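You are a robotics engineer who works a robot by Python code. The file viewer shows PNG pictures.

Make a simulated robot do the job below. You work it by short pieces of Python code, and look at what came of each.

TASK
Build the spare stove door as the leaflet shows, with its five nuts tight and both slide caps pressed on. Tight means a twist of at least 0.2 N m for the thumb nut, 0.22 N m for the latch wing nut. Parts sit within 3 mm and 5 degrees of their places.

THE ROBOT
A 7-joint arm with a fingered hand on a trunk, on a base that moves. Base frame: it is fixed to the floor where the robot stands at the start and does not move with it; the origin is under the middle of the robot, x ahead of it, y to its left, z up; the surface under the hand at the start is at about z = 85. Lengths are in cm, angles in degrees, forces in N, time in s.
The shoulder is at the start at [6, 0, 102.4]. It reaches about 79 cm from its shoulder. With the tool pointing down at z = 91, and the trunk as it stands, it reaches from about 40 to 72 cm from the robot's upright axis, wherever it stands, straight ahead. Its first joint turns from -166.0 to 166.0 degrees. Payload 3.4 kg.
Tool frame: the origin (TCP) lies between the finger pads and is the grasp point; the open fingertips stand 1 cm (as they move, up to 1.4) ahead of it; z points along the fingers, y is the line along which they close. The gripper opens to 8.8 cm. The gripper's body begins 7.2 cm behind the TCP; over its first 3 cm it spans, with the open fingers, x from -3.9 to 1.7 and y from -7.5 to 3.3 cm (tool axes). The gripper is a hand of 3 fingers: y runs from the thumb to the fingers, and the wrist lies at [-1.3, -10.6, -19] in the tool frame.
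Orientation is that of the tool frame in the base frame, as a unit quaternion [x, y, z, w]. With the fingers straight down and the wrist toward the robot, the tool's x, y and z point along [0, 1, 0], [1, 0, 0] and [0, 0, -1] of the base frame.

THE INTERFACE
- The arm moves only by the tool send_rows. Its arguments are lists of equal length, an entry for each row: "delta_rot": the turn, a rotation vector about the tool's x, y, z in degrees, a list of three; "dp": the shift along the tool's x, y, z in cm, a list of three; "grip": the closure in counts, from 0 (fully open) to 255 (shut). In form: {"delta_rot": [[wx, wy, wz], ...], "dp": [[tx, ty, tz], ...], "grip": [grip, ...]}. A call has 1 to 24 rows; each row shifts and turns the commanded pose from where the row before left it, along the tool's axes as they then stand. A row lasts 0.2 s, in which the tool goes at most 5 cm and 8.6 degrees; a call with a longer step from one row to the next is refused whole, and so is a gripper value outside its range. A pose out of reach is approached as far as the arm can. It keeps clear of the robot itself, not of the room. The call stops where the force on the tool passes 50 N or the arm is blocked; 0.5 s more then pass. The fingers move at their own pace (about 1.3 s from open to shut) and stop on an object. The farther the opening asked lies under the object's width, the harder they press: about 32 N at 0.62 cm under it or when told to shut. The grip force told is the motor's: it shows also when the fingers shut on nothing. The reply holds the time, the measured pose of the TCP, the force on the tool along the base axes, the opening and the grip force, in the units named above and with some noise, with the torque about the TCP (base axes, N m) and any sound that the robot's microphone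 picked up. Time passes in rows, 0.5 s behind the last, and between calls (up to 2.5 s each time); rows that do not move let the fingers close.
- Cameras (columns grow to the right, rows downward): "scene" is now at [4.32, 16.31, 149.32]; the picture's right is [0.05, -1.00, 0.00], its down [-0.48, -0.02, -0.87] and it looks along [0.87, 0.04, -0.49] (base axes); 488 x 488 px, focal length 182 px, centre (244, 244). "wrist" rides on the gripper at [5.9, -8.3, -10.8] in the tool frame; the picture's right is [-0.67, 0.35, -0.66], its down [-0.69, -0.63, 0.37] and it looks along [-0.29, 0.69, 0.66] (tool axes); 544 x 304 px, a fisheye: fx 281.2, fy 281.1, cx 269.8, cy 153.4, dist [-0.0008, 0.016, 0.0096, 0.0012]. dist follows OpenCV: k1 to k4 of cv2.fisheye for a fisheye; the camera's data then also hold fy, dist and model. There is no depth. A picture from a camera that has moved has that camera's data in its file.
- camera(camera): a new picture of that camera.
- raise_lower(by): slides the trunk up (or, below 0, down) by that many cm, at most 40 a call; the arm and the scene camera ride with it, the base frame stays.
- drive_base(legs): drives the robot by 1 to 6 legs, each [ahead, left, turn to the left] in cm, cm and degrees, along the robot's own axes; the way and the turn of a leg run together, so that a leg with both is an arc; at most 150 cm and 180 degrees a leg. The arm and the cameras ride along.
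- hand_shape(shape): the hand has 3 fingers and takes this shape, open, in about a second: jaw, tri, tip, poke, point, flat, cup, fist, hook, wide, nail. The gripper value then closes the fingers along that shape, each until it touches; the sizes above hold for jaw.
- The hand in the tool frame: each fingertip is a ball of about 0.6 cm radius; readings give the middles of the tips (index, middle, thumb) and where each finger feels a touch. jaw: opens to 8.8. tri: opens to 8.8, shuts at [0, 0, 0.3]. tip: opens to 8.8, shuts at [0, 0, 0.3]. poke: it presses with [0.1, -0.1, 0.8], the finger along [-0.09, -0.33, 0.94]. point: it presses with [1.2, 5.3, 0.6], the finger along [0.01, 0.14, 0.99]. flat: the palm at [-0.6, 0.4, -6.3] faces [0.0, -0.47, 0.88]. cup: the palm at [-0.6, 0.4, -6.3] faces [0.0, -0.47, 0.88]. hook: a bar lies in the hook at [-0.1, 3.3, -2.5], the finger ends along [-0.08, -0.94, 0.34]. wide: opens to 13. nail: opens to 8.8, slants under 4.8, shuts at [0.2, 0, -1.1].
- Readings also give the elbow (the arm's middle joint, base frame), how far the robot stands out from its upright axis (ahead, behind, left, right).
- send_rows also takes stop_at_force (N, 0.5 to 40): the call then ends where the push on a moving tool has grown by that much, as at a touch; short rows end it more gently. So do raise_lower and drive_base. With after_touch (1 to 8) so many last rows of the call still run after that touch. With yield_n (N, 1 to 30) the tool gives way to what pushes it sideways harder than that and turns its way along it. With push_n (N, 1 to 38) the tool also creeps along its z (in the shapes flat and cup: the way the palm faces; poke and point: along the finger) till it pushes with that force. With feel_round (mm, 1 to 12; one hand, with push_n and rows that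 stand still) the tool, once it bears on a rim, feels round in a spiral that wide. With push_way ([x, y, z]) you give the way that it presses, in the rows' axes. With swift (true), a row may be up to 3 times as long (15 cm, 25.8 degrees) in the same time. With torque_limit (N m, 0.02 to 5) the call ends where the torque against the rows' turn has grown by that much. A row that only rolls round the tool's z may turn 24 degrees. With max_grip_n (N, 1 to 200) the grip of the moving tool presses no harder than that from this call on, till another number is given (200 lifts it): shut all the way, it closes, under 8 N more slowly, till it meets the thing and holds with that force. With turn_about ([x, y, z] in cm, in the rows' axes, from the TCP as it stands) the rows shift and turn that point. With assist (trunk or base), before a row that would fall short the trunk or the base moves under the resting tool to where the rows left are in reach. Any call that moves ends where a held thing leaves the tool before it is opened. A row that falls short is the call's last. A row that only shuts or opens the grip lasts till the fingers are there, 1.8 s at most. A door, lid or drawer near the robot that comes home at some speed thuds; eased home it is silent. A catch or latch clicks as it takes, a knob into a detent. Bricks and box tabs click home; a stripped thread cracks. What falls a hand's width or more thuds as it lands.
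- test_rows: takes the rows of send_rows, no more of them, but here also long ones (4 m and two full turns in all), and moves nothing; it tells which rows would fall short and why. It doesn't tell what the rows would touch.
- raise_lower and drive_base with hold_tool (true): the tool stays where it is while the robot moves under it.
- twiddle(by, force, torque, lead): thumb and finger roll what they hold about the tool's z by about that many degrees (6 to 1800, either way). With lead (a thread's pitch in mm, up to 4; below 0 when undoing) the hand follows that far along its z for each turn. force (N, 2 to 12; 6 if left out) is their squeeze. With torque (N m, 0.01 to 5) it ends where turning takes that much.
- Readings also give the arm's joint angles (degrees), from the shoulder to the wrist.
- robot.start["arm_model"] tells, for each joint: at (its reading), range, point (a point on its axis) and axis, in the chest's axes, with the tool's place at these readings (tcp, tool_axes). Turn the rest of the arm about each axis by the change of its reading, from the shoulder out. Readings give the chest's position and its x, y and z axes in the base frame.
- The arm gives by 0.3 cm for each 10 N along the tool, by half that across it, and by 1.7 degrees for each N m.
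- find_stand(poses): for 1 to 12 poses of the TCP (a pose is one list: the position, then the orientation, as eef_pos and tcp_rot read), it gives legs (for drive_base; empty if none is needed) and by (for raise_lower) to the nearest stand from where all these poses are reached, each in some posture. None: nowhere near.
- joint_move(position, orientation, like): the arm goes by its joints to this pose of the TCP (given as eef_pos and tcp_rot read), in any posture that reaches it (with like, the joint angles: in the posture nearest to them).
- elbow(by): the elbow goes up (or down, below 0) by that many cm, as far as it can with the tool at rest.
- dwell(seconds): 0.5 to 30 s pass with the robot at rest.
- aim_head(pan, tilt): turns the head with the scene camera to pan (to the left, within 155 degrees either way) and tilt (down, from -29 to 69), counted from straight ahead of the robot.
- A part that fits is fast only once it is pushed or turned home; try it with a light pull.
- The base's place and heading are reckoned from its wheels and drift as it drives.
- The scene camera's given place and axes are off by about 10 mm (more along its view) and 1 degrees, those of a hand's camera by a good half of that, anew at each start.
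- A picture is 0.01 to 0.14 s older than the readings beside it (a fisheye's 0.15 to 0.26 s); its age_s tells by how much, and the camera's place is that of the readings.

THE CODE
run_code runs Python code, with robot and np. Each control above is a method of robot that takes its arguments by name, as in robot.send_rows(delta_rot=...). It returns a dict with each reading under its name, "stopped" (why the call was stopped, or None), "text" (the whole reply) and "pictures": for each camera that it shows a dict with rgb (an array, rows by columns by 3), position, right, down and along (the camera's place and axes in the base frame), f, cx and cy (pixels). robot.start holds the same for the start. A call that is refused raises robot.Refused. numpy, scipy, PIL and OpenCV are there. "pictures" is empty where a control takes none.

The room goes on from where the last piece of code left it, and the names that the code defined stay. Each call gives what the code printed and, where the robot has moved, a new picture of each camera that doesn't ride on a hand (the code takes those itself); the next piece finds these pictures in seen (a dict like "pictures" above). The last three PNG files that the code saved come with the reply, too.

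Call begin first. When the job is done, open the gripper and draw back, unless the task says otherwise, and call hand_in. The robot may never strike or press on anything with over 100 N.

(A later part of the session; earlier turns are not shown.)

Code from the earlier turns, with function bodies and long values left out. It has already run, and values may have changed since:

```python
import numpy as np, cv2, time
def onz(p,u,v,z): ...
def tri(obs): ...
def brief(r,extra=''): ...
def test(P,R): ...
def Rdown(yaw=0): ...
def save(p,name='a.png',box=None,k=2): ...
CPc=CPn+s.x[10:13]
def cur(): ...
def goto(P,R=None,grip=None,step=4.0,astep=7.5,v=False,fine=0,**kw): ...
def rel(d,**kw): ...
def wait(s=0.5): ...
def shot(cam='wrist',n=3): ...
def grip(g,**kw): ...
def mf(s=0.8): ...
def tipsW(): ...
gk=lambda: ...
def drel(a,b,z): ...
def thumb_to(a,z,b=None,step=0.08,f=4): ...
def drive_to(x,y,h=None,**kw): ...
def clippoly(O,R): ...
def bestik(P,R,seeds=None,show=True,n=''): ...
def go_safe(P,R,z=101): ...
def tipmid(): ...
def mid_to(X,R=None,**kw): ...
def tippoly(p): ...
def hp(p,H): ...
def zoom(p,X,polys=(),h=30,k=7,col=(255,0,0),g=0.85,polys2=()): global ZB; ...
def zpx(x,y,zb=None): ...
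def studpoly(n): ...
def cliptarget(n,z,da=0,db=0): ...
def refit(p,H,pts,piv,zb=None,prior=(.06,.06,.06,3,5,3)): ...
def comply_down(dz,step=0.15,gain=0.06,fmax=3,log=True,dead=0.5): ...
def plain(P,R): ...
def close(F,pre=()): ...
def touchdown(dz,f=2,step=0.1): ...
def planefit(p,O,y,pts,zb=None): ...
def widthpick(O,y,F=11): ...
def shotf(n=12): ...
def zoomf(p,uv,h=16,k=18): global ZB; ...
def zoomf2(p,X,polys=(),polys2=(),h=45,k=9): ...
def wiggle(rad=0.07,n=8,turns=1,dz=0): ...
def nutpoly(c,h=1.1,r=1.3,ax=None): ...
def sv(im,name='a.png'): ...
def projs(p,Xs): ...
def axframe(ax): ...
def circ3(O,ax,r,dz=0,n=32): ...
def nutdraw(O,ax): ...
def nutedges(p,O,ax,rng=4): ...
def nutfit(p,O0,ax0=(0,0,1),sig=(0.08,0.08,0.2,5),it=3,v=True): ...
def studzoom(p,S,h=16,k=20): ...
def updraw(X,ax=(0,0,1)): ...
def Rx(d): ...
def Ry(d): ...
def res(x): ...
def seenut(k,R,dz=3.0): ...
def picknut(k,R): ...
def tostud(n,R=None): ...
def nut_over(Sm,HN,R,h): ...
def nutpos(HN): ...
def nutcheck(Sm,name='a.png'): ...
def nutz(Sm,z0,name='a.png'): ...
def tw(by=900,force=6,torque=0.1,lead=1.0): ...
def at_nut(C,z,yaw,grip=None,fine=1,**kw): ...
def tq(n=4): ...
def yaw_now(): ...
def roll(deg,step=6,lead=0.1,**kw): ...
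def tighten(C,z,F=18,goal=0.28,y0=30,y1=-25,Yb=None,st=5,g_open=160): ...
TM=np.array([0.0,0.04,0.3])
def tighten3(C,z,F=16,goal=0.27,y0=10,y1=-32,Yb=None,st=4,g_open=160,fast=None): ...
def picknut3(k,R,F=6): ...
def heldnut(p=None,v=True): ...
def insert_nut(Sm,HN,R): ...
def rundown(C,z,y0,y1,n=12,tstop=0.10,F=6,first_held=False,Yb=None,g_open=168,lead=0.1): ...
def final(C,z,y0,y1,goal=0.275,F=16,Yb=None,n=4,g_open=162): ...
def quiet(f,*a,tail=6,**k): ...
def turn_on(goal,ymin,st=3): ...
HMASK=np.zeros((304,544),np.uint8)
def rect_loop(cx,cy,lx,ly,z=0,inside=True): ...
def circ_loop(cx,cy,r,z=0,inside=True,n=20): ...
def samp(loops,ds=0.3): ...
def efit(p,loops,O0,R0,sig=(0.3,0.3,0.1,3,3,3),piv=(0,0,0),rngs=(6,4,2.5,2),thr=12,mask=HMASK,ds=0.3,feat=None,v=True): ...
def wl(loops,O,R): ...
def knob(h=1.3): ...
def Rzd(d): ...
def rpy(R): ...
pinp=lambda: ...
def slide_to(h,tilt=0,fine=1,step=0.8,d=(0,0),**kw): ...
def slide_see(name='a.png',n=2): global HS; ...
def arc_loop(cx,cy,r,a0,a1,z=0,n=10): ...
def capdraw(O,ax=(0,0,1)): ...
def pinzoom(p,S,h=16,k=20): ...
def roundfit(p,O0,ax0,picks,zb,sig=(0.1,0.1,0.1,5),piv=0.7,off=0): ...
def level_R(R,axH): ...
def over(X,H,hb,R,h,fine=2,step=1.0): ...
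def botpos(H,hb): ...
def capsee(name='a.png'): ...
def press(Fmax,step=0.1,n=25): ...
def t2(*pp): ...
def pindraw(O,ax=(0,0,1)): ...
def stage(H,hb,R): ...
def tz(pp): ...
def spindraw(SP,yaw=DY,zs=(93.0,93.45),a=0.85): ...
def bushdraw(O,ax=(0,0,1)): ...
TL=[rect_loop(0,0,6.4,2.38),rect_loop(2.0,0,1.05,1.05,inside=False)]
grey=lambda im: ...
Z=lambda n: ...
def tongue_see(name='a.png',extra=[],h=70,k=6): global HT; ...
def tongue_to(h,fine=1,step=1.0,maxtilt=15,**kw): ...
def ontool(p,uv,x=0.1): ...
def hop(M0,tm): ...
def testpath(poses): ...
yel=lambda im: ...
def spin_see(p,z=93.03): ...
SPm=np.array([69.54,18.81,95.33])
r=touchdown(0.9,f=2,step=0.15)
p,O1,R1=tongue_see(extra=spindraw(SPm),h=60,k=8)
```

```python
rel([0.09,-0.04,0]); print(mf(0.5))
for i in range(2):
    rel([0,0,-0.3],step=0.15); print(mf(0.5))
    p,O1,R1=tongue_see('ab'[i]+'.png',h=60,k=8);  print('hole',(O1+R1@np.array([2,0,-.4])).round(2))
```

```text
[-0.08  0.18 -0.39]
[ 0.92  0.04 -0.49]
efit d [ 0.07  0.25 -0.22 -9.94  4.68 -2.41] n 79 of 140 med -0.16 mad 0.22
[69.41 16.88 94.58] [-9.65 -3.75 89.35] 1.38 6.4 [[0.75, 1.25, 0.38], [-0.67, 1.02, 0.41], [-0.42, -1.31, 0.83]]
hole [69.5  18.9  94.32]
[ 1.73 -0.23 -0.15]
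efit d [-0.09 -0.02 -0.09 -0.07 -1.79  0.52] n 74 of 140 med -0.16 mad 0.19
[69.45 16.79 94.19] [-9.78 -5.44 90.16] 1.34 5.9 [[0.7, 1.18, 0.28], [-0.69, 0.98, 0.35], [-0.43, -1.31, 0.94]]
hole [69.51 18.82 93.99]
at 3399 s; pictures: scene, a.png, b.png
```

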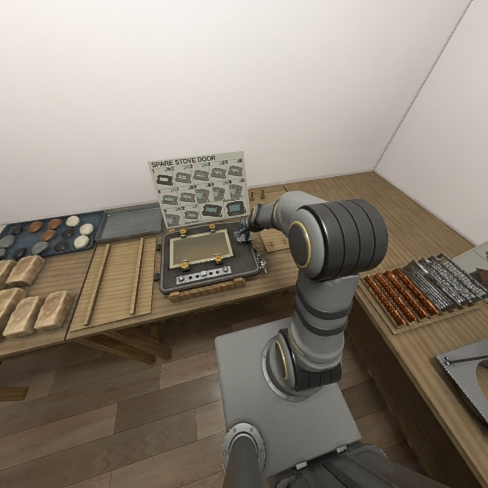

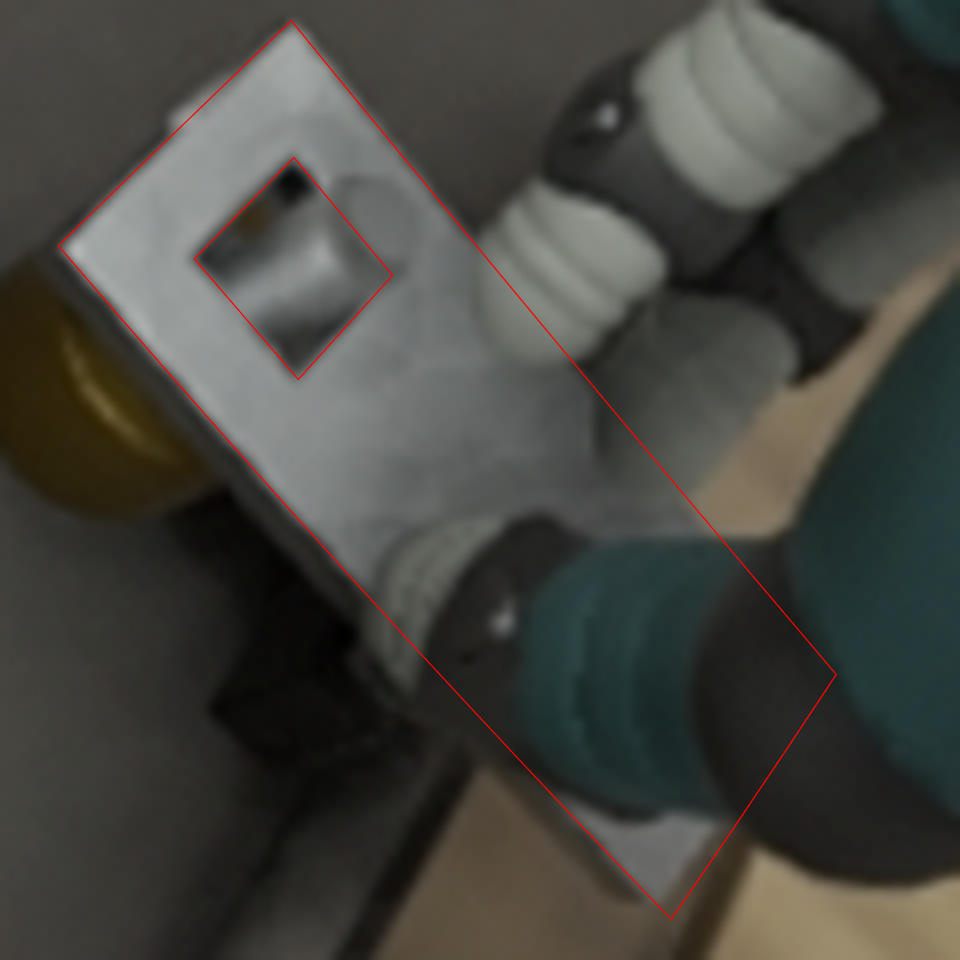

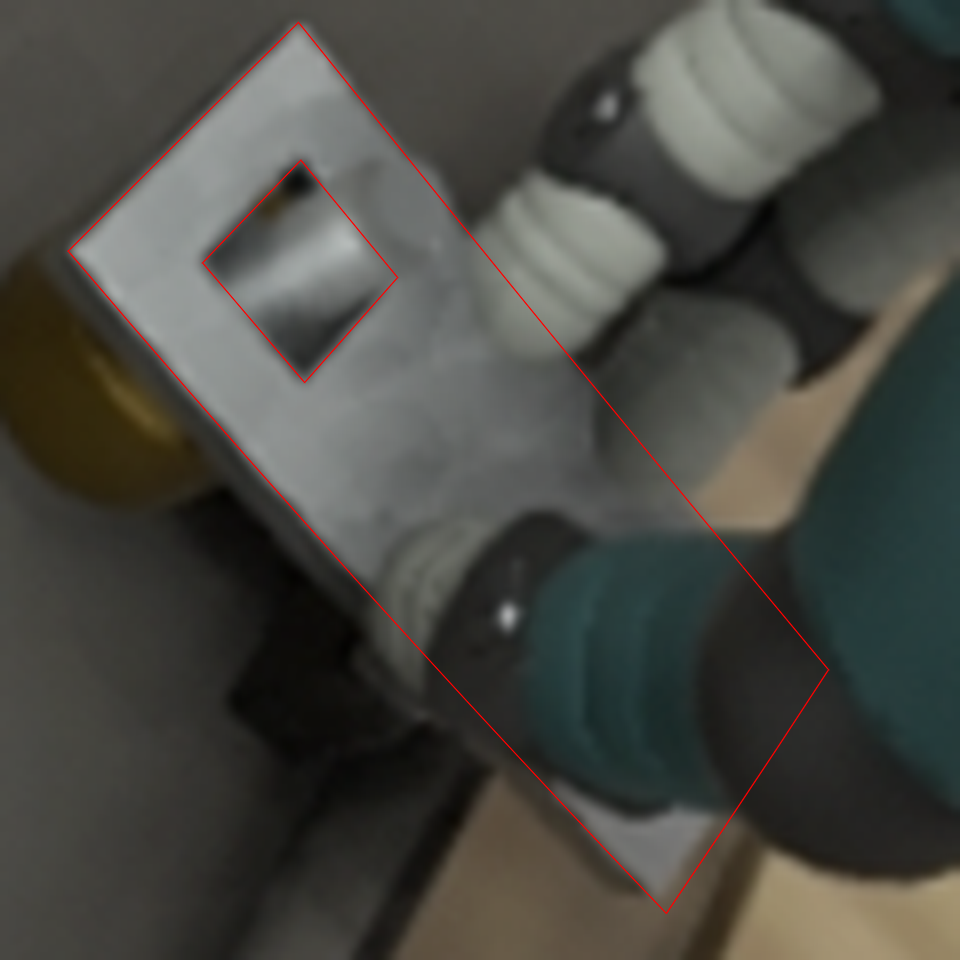

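```python
rel([0.05,0,-0.25],step=0.15); print(mf(0.5))
r=grip(160); brief(r); wait(0.5)
p=shot('wrist',3)
O1,R1=efit(p,TL,[69.64,16.82,93.5],Rzd(92),sig=(0.3,0.3,0.3,6,8,6),feat=grey,ds=0.15,mask=HMASK,rngs=(10,8,5,3,2),thr=8)
print(O1.round(2),rpy(R1),'hole',(O1+R1@np.array([2,0,-.4])).round(2))
sv(zoom(p,O1,wl(TL,O1,R1),h=60,k=8),'a.png')
```

```text
[ 0.48 -0.51  3.59]
 eef_pos=[69.9, 16.74, 94.34] tcp_rot=[0.67, 0.742, 0.008, -0.019] ft_force=[-0.3, -0.5, 0.5] torque=[-0.01, 0.0, 0.0] finger_gap=3.05 finger_force=0.0   mean force: [0.06, -0.04, 1.0] | joints allow a turn about the tool's z of: [0.0, 0.0]
efit d [-0.05  0.03  0.22 -0.35  0.09  0.03] n 59 of 140 med -0.1 mad 0.23
[69.61 16.77 93.72] [-0.35  0.09 92.03] hole [69.54 18.76 93.32]
at 3403 s; pictures: scene, a.png
```

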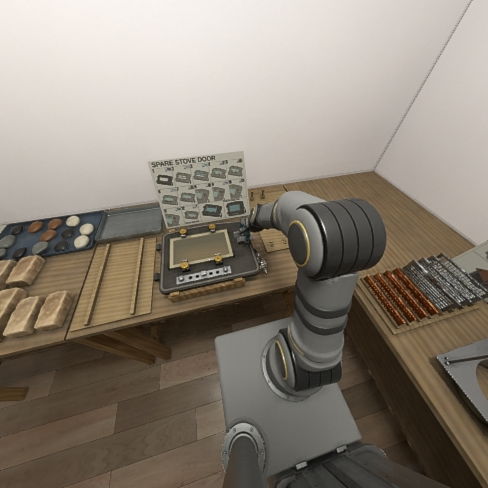

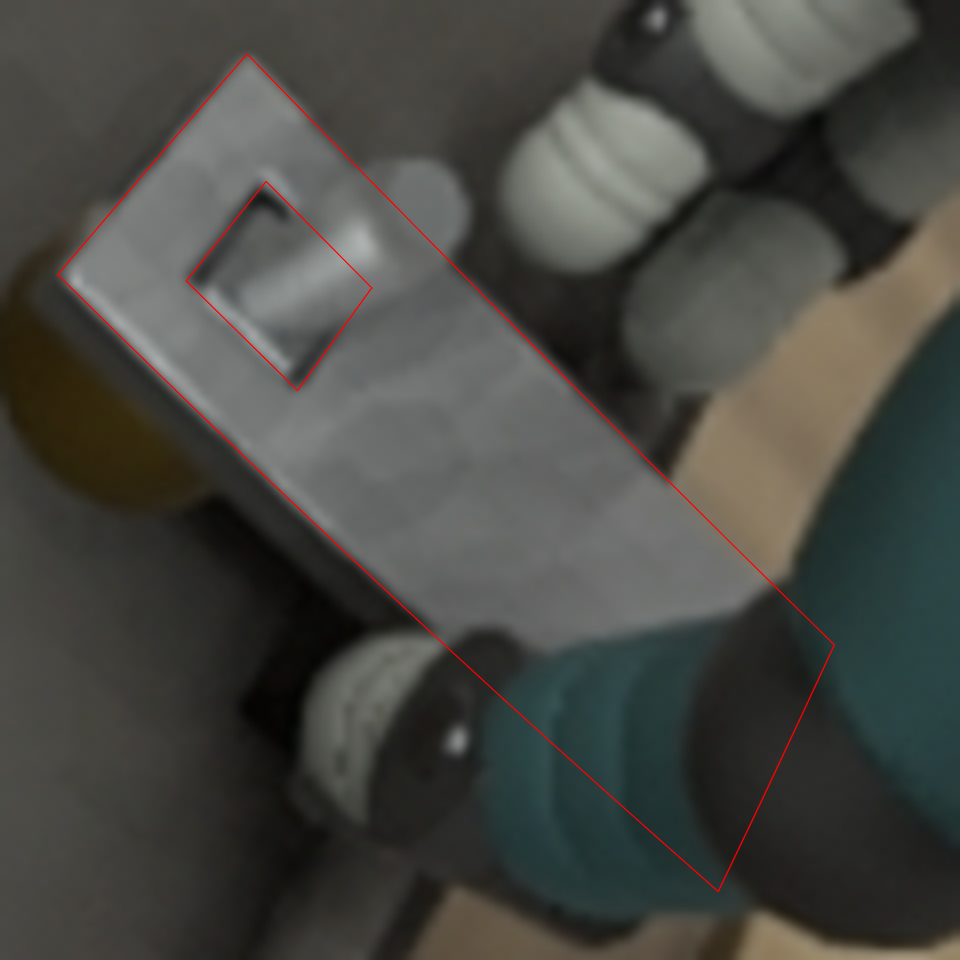

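```python
rel([0,0,3],step=1.0)
TVs=[]
for P_,R_ in [([74,15,97.5],Rdown(10)),([75.5,22,96.8],Rdown(40))]:
    print(test(P_,R_)[:80]); r=goto(P_,R_,step=2,fine=1); brief(r); p=shot('wrist',4); TVs.append(p)
for i,p in enumerate(TVs):
    O1,R1=efit(p,TL,[69.64,16.8,93.5],Rzd(92),sig=(0.3,0.3,0.3,2,2,6),feat=grey,ds=0.15,mask=HMASK,rngs=(8,5,3,2),thr=8)
    print(O1.round(2),rpy(R1),'hole',(O1+R1@np.array([2,0,-.4])).round(2))
    sv(zoom(p,O1+[0,1,0],[],h=55,k=8),'ab'[i]+'.png')
```

```text
every row is in reach
fingertips at the last pose, as now bent (base frame): [[7
 eef_pos=[74.05, 15.12, 97.48] tcp_rot=[0.643, 0.766, -0.002, 0.001] ft_force=[-0.7, 0.1, -1.0] torque=[0.0, -0.02, -0.01] finger_gap=3.16 finger_force=0.0   joints allow a turn about the tool's z of: [0.0, -120.0]
every row is in reach
fingertips at the last pose, as now bent (base frame): [[7
 eef_pos=[75.61, 22.06, 96.83] tcp_rot=[0.423, 0.906, -0.001, -0.002] ft_force=[-0.2, 0.8, -1.1] torque=[0.0, -0.02, -0.01] finger_gap=3.16 finger_force=0.1   joints allow a turn about the tool's z of: [160.0, -80.0]
efit d [-0.03 -0.24 -0.08 -0.68 -1.77  0.61] n 138 of 140 med -0.05 mad 0.1
[69.88 16.78 93.42] [-0.69 -1.76 92.62] hole [69.8  18.79 93.09]
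efit d [-0.04 -0.2  -0.05 -1.22 -0.2   0.04] n 50 of 140 med -0.15 mad 0.17
[69.84 16.77 93.45] [-1.22 -0.2  92.05] hole [69.78 18.77 93.06]
at 3408 s; pictures: scene, a.png, b.png
```

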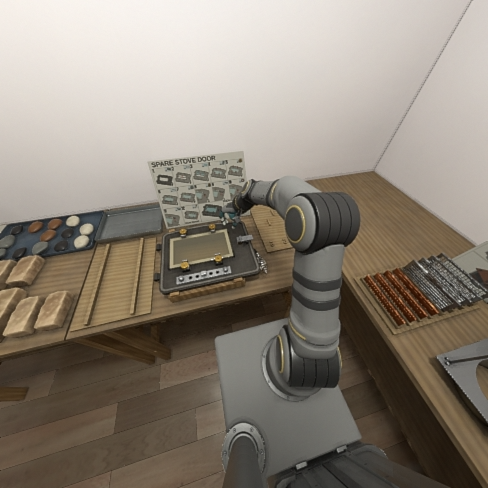

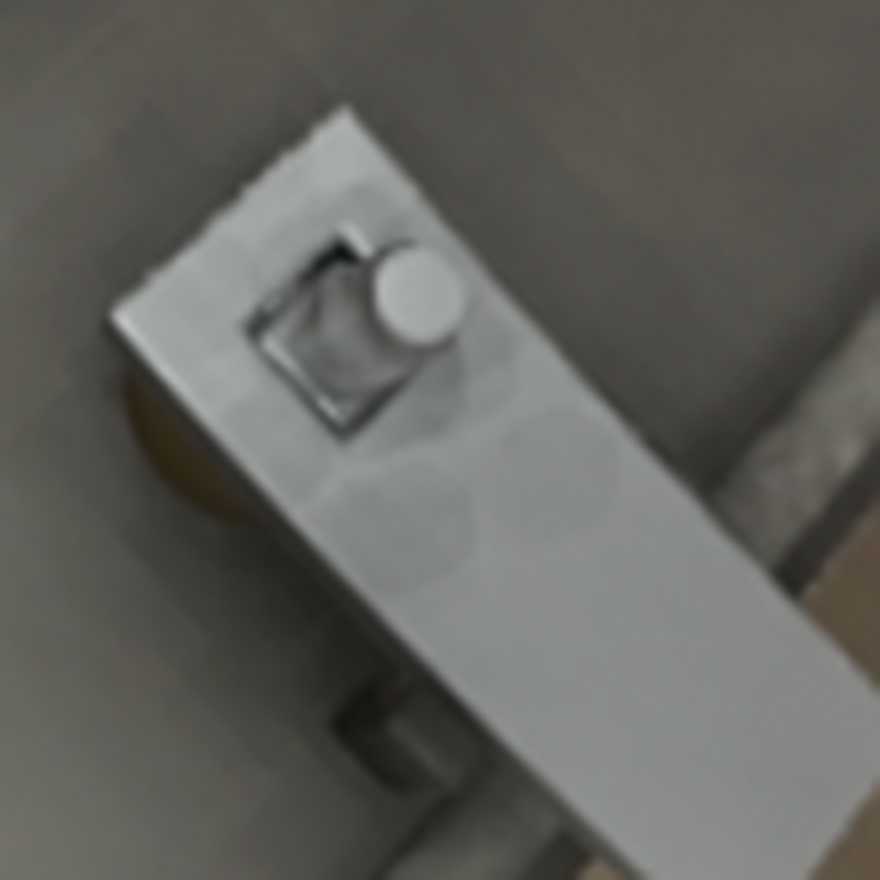

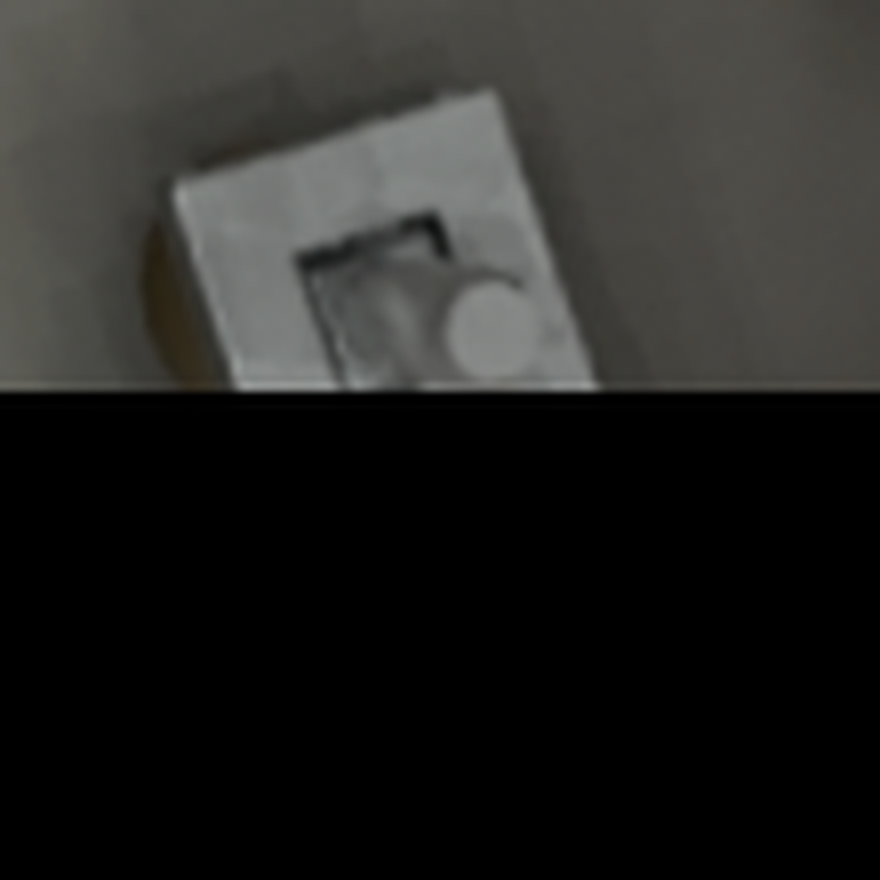

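```python
r=goto([76,8,100],Rdown(10),step=3); r=goto([78,-6,98],Rdown(0),step=3)
r=drive_to(29.7,13.0); brief(r)
WV=[]
for P_,R_ in [([91,-15,92.5],Rdown(-5)),([89.5,-14.5,91.5],Rdown(-50))]:
    t=test(P_,R_); print(t[:80])
    if 'every row' in t:
        r=goto(P_,R_,step=2.5,fine=1); brief(r); p=shot('wrist',4); WV.append(p)
for i,p in enumerate(WV): sv(zoom(p,[91.5,-13.5,86.5],[],h=40,k=10),'ab'[i]+'.png'); print(ZB)
save(WV[-1],'c.png')
```

```text
base [29.54, 12.84, 3.2] None
 eef_pos=[87.83, -5.94, 98.02] tcp_rot=[0.707, 0.708, 0.002, 0.001] ft_force=[0.1, 0.7, -0.5] torque=[0.0, -0.03, 0.02] finger_gap=3.16 finger_force=0.1   
every row is in reach
fingertips at the last pose, as now bent (base frame): [[9
 eef_pos=[91.02, -14.9, 92.53] tcp_rot=[0.739, 0.674, -0.002, 0.002] ft_force=[-0.4, 0.6, -0.2] torque=[-0.01, 0.0, -0.01] finger_gap=3.16 finger_force=0.1   joints allow a turn about the tool's z of: [80.0, -20.0]
every row is in reach
fingertips at the last pose, as now bent (base frame): [[9
 eef_pos=[89.58, -14.49, 91.44] tcp_rot=[0.941, 0.339, -0.003, 0.003] ft_force=[-0.3, -0.2, -0.2] torque=[0.02, -0.01, -0.01] finger_gap=3.16 finger_force=0.0   joints allow a turn about the tool's z of: [50.0, -80.0]
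(np.int64(158), np.int64(165), 10)
(np.int64(160), np.int64(154), 10)
at 3419 s; pictures: scene, a.png, b.png, c.png
```

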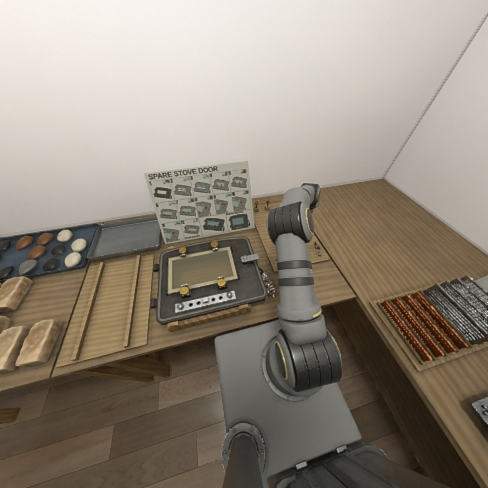

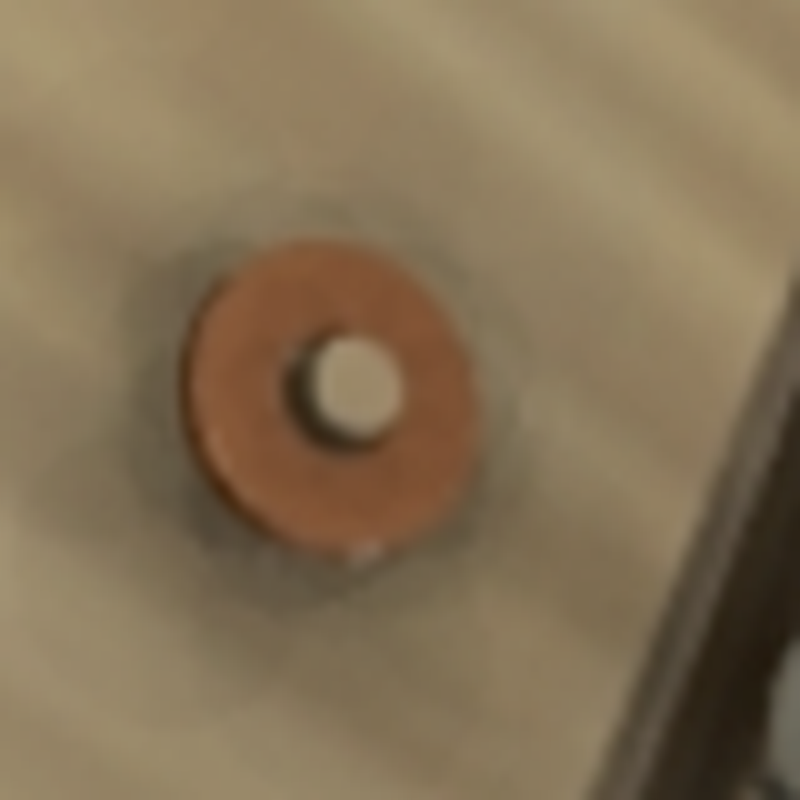

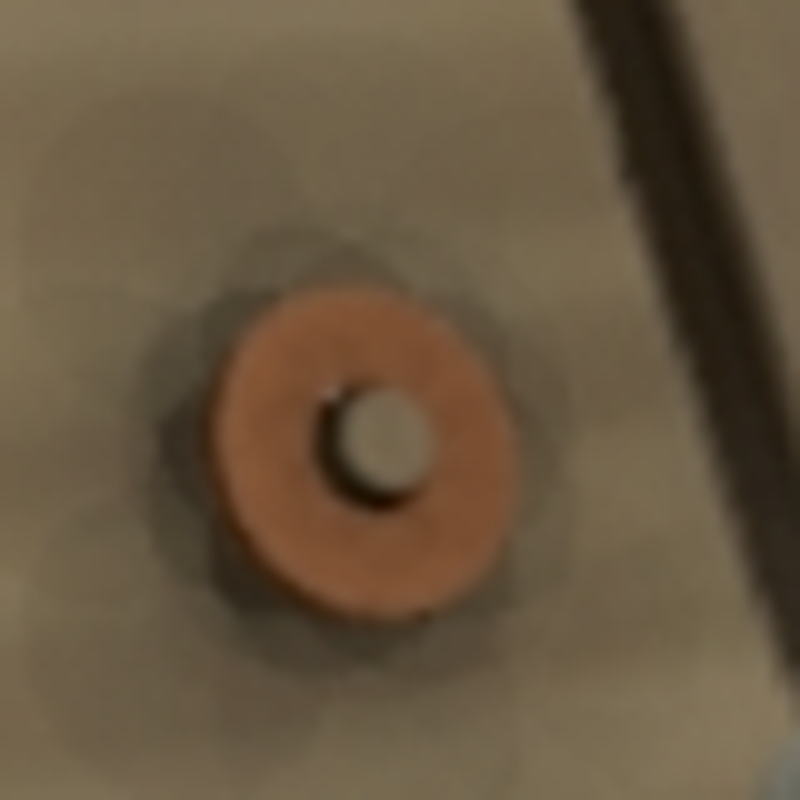

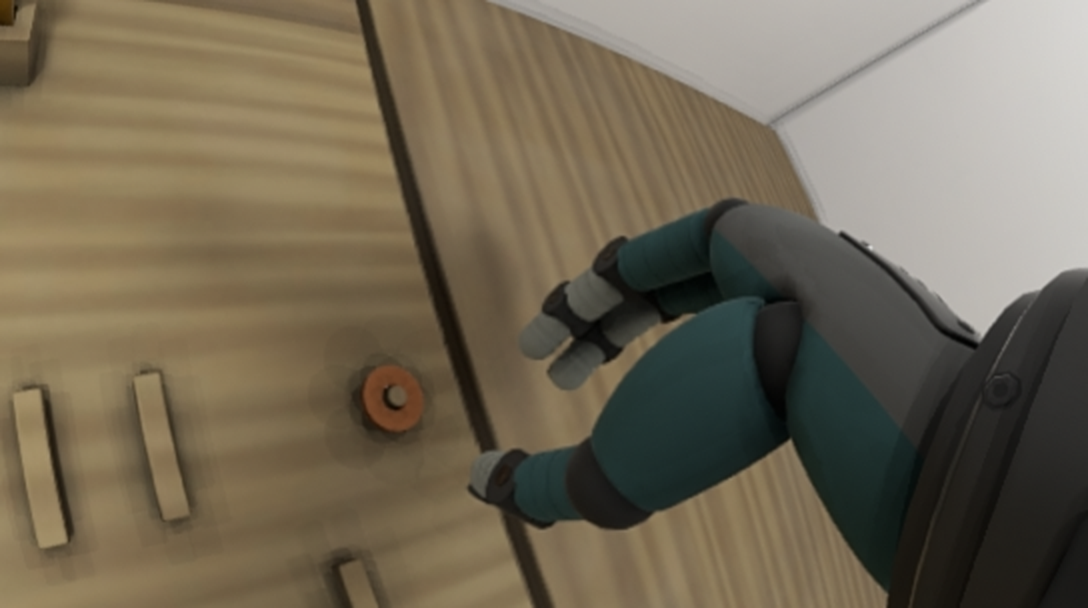

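```python
def zp(x,y,zb): return (zb[0]+x/zb[2]-0.5, zb[1]+y/zb[2]-0.5)
a=tri([(WV[0],*zp(335,398,(158,165,10))),(WV[1],*zp(368,450,(160,154,10)))]); print(a)
b=tri([(WV[0],*zp(357,387,(158,165,10))),(WV[1],*zp(388,438,(160,154,10)))]); print(b)
P_,R_=[86.5,-11.0,89.2],Rdown(-60)@Rx(0)
Rl=Rdown(-55)@Rx(-25)
for P_,R_ in [([88.0,-10.8,89.5],Rdown(-65)@Ry(25))]:
    t=test(P_,R_); print(t[:200])
```

```text
(array([ 91.139, -12.963,  86.765]), [[0.7, -0.1], [-0.5, 0.6]])
(array([ 91.154, -12.97 ,  87.061]), [[0.6, -0.1], [-0.4, 0.5]])
every row is in reach
fingertips at the last pose, as now bent (base frame): [[89.5, -12.5, 89.5], [88.4, -13.0, 88.9], [87.0, -8.7, 89.3]]
at 3419 s; pictures: scene
```

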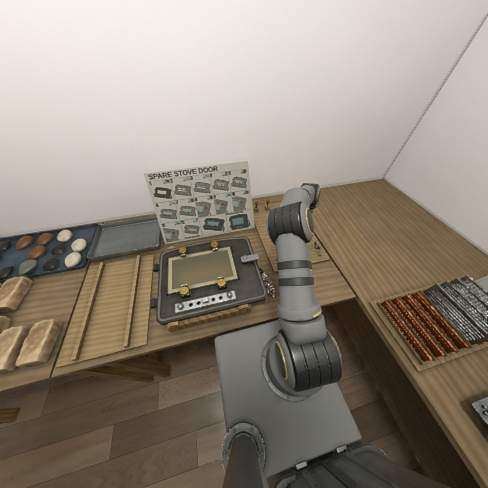

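```python
P_,R_=[85.5,-7,88.8],Rdown(-80)@Rx(18)
print(P_+R_@CPc); t=test(P_,R_); print(t[:200])
P_,R_=[85.5,-7,88.8],Rdown(-80)@Rx(-18)
print(P_+R_@CPc); t=test(P_,R_); print(t[:200])
```

```text
[ 90.565  -1.183 102.209]
every row is in reach
fingertips at the last pose, as now bent (base frame): [[86.4, -8.8, 87.8], [85.0, -9.1, 87.7], [84.9, -4.7, 89.2]]
[89.358  5.667 96.798]
every row is in reach
fingertips at the last pose, as now bent (base frame): [[86.4, -9.0, 89.2], [85.1, -9.3, 89.1], [85.0, -4.9, 87.8]]
at 3419 s; pictures: scene
```

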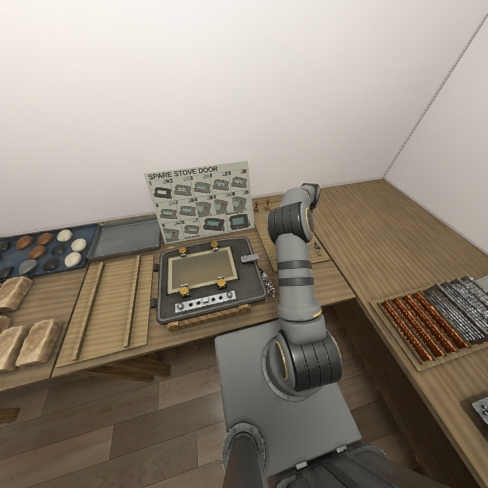

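```python
r=goto([86,-8,89.4],Rdown(-78)@Rx(-18),step=2,fine=1); brief(r); p=shot('wrist',5); WV.append(p)
sv(zoom(p,[91.14,-12.96,86.7],[],h=25,k=16),'a.png'); print(ZB); save(p,'b.png')
```

```text
eef_pos=[86.11, -7.96, 89.45] tcp_rot=[0.982, 0.103, 0.019, 0.156] ft_force=[-0.2, 0.2, 0.1] torque=[0.01, 0.0, 0.0] finger_gap=3.16 finger_force=0.0   joints allow a turn about the tool's z of: [60.0, -70.0]
(np.int64(190), np.int64(110), 16)
at 3423 s; pictures: scene, a.png, b.png
```

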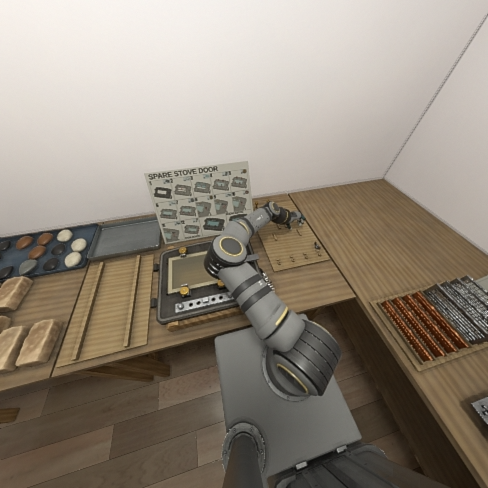

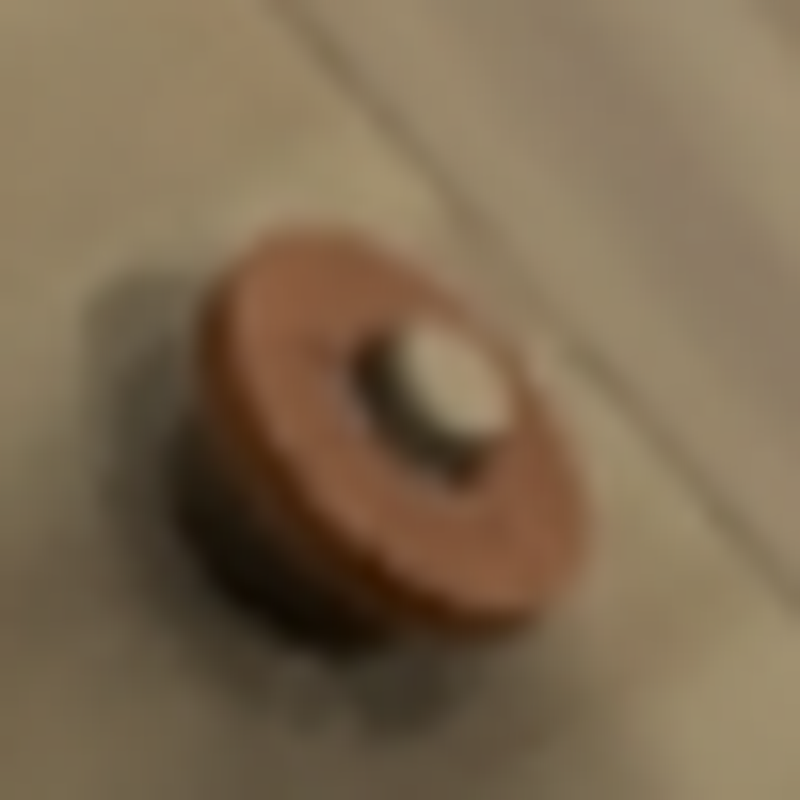

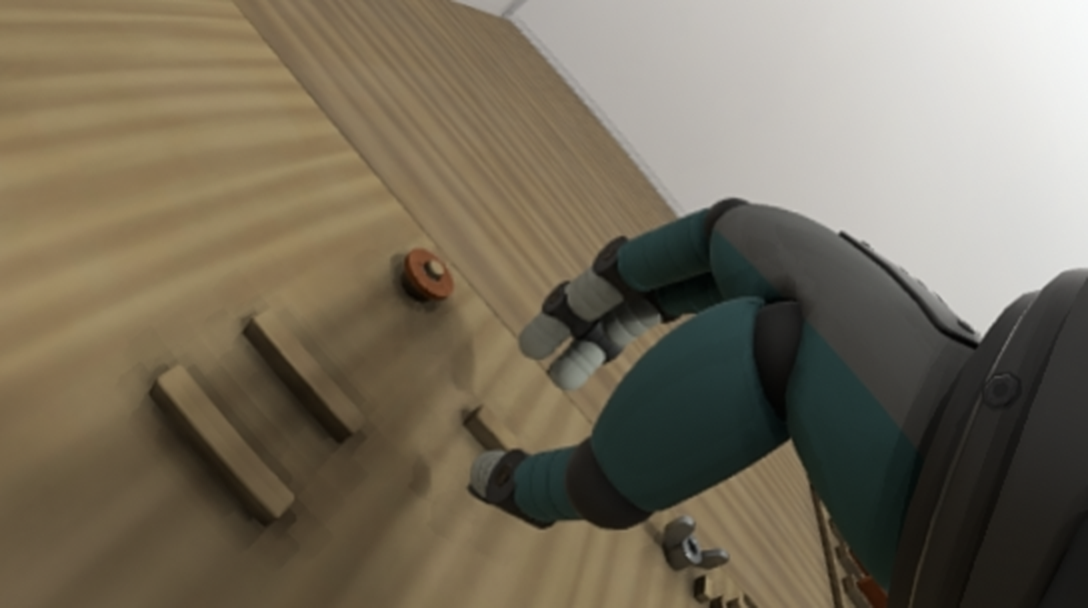

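```python
a=tri([(WV[0],*zp(335,398,(158,165,10))),(WV[1],*zp(368,450,(160,154,10))),(WV[2],*zp(410,418,(190,110,16)))]); print(a)
b=tri([(WV[0],*zp(357,387,(158,165,10))),(WV[1],*zp(388,438,(160,154,10))),(WV[2],*zp(453,383,(190,110,16)))]); print(b)
WO=a[0]
def washdraw(O,ax=(0,0,1),r=1.1,t=0.25): return [circ3(O,ax,r),circ3(O,ax,0.45),circ3(O,ax,r,-t)]
ims=[zoom(p,WO,washdraw(WO)+[circ3([WO[0],WO[1],86.0],[0,0,1],0.8)],h=25,k=10) for p in WV]
sv(np.hstack([np.asarray(i) for i in ims]),'a.png')
```

```text
(array([ 91.125, -12.98 ,  86.696]), [[0.4, 0.4], [-0.7, 1.0], [-0.2, -1.0]])
(array([ 91.128, -12.983,  86.998]), [[0.2, 0.5], [-0.6, 1.1], [-0.3, -1.2]])
at 3423 s; pictures: a.png
```

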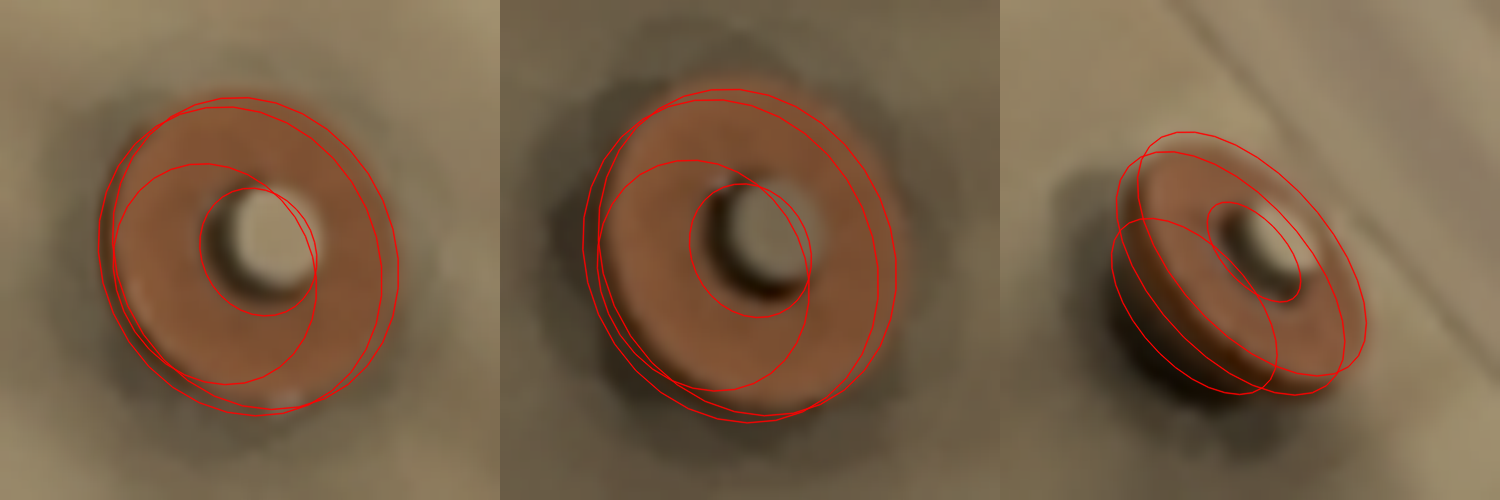

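```python
red=lambda im: (im[...,0]-im[...,1])*2.0
WL=[circ_loop(0,0,1.1,n=24),circ_loop(0,0,0.44,inside=False,n=12)]
RW=Rdown(-20)@Ry(-2)@Rx(-1.5)
r=goto([89,-11.5,91],Rdown(-50),step=2)
r=goto(np.array([WO[0],WO[1],88.2])-RW@TM,RW,step=1.5,fine=2); brief(r)
p=shot('wrist',4)
O,R_=efit(p,WL[:1],[WO[0],WO[1],86.75],np.eye(3),sig=(0.3,0.3,0.1,0.5,0.5,0.1),feat=red,ds=0.1,mask=HMASK,rngs=(5,3,2),thr=8); print(O.round(2))
sv(zoom(p,O,washdraw(O),h=50,k=9),'a.png'); print(tipsW())
```

```text
eef_pos=[91.02, -12.9, 88.55] tcp_rot=[0.819, 0.574, -0.006, 0.019] ft_force=[-0.2, -0.1, -0.4] torque=[0.02, 0.03, 0.01] finger_gap=3.16 finger_force=0.1   joints allow a turn about the tool's z of: [70.0, -50.0]
efit d [-0.04  0.13  0.03 -0.1  -0.31 -0.  ] n 20 of 48 med 0.15 mad 0.39
[ 91.08 -12.85  86.78]
[[ 93.41 -13.03  88.18]
 [ 92.88 -14.41  88.16]
 [ 88.91 -12.16  88.2 ]]
at 3428 s; pictures: scene, a.png
```

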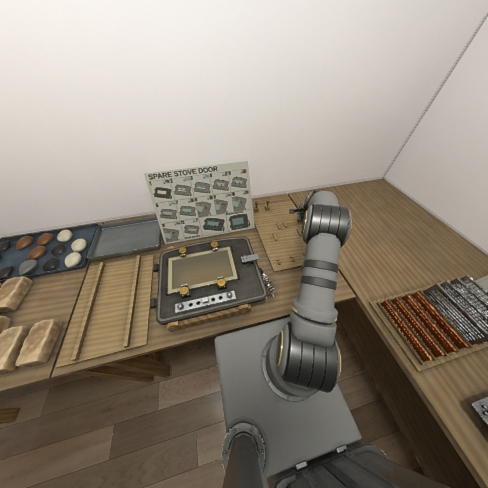

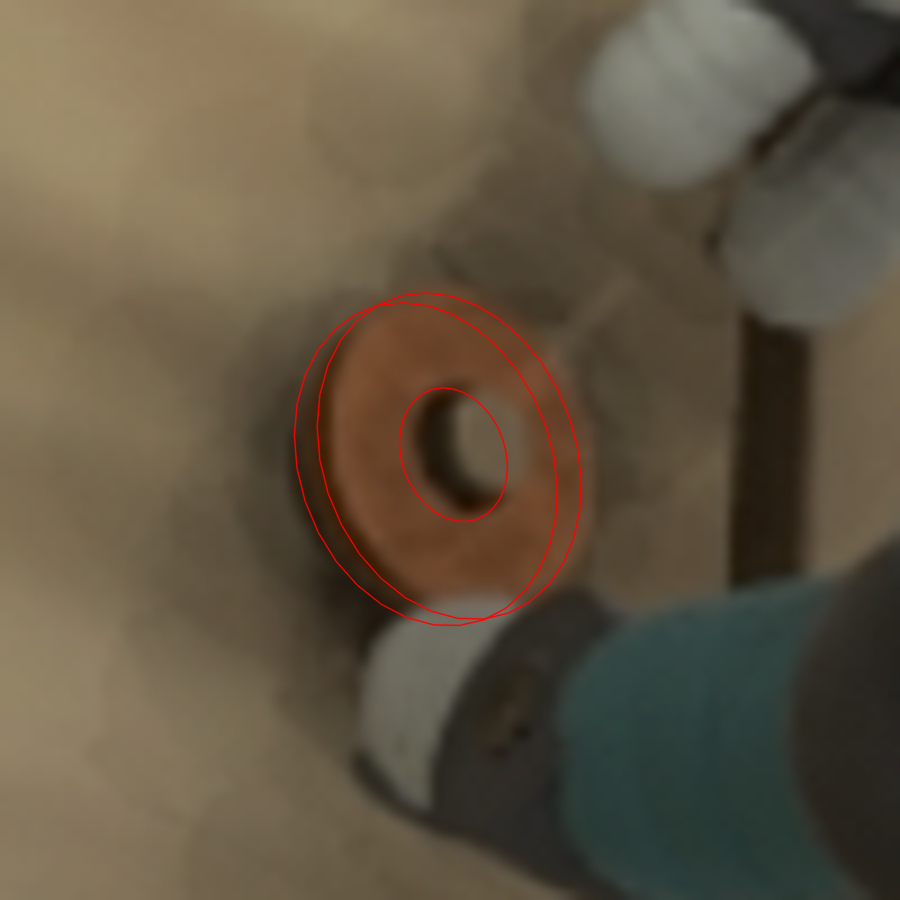

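```python
r=goto(np.array([91.14,-12.96,86.95])-RW@TM,RW,step=0.6,fine=1)
r=touchdown(0.6,f=1.8,step=0.06); brief(r); print(tipsW(), mf())
zt=cur()[0][2]
p=shot('wrist',4)
sv(zoom(p,[91.14,-12.96,86.78],washdraw(np.array([91.14,-12.96,86.78])),h=50,k=9),'a.png')
```

```text
goto eef_pos=[91.08, -13.04, 87.0] tcp_rot=[0.819, 0.574, -0.006, 0.019] ft_force=[-0.1, 0.3, 0.5] torque=[0.04, 0.0, 0.0] finger_gap=3.17 finger_force=0.0 STOP: stopped in row 8: the force on the tool changed by as much as was asked; the commanded pose now lies on the row's line, as far along as the tool got touch: [-, -, [0.29, -2.68, 1.03]] | joints allow a turn about the tool's z of: [70.0, -50.0] | stopped in row 8: the force on the tool changed by as much as was asked; the commanded pose now lies on the row's line, as far along as the tool got
 eef_pos=[91.08, -13.04, 87.0] tcp_rot=[0.819, 0.574, -0.006, 0.019] ft_force=[-0.1, 0.3, 0.5] torque=[0.04, 0.0, 0.0] finger_gap=3.17 finger_force=0.0 STOP: stopped in row 8: the force on the tool changed by as much as was asked; the commanded pose now lies on the row's line, as far along as the tool got touch: [-, -, [0.29, -2.68, 1.03]] | joints allow a turn about the tool's z of: [70.0, -50.0] | stopped in row 8: the force on the tool changed by as much as was asked; the commanded pose now lies on the row's line, as far along as the tool got
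[[ 93.48 -13.08  86.67]
 [ 92.95 -14.47  86.64]
 [ 88.97 -12.23  86.69]] [ 0.09 -0.3   1.09]
at 3433 s; pictures: scene, a.png
```

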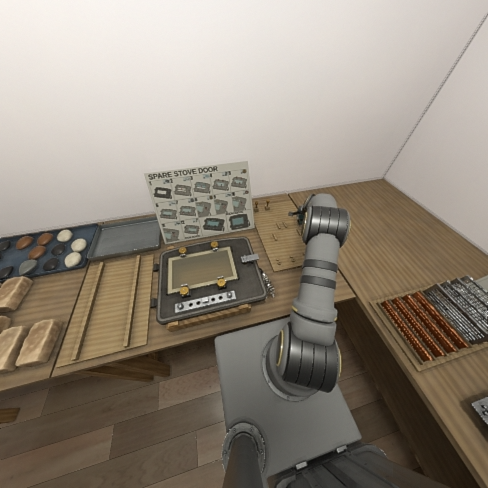

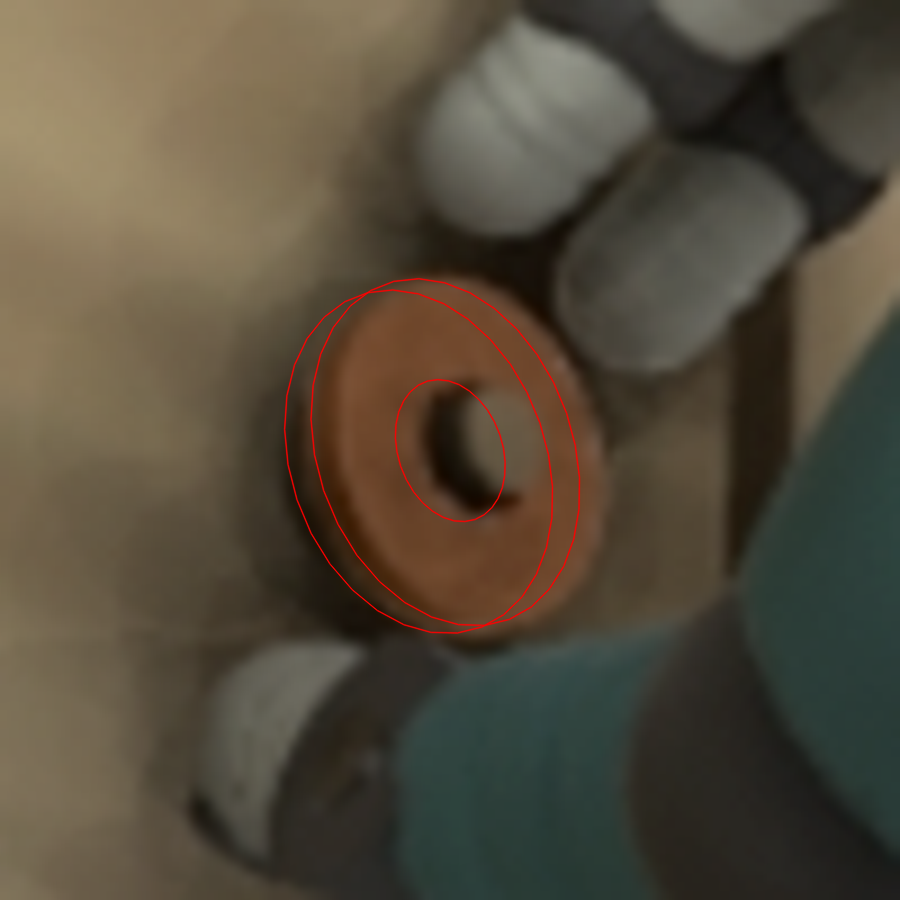

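```python
rel([0.03,-0.03,0.13]); close(4); print(tipsW())
p=shot('wrist',3); P,R=cur()
sv(zoom(p,P+R@TM,[],h=50,k=9),'a.png')
r=rel([0,0,1.0],step=0.35); brief(r)
p=shot('wrist',3); P,R=cur()
sv(zoom(p,P+R@TM,washdraw(P+R@TM+[0,0,0.12]),h=50,k=9),'b.png')
```

```text
eef_pos=[91.18, -12.91, 87.22] tcp_rot=[0.819, 0.574, -0.006, 0.019] ft_force=[0.5, -1.7, 0.6] torque=[0.04, 0.01, 0.02] finger_gap=1.5 finger_force=4.0   mean force: [0.97, -1.1, 0.24] | touch: [[0.47, 0.81, 0.34], [-0.35, 0.82, 0.42], [-0.07, -1.15, 0.15]]
[[ 92.48 -12.71  86.73]
 [ 91.91 -13.99  86.88]
 [ 89.62 -12.49  86.87]]
 eef_pos=[91.33, -12.92, 88.1] tcp_rot=[0.819, 0.574, -0.006, 0.019] ft_force=[1.3, 0.3, 0.2] torque=[0.01, -0.01, -0.01] finger_gap=1.62 finger_force=4.1   touch: [[0.56, 0.77, 0.34], [-0.38, 0.69, 0.28], [0.14, -1.14, 0.22]] | joints allow a turn about the tool's z of: [70.0, -50.0]
at 3438 s; pictures: scene, a.png, b.png
```

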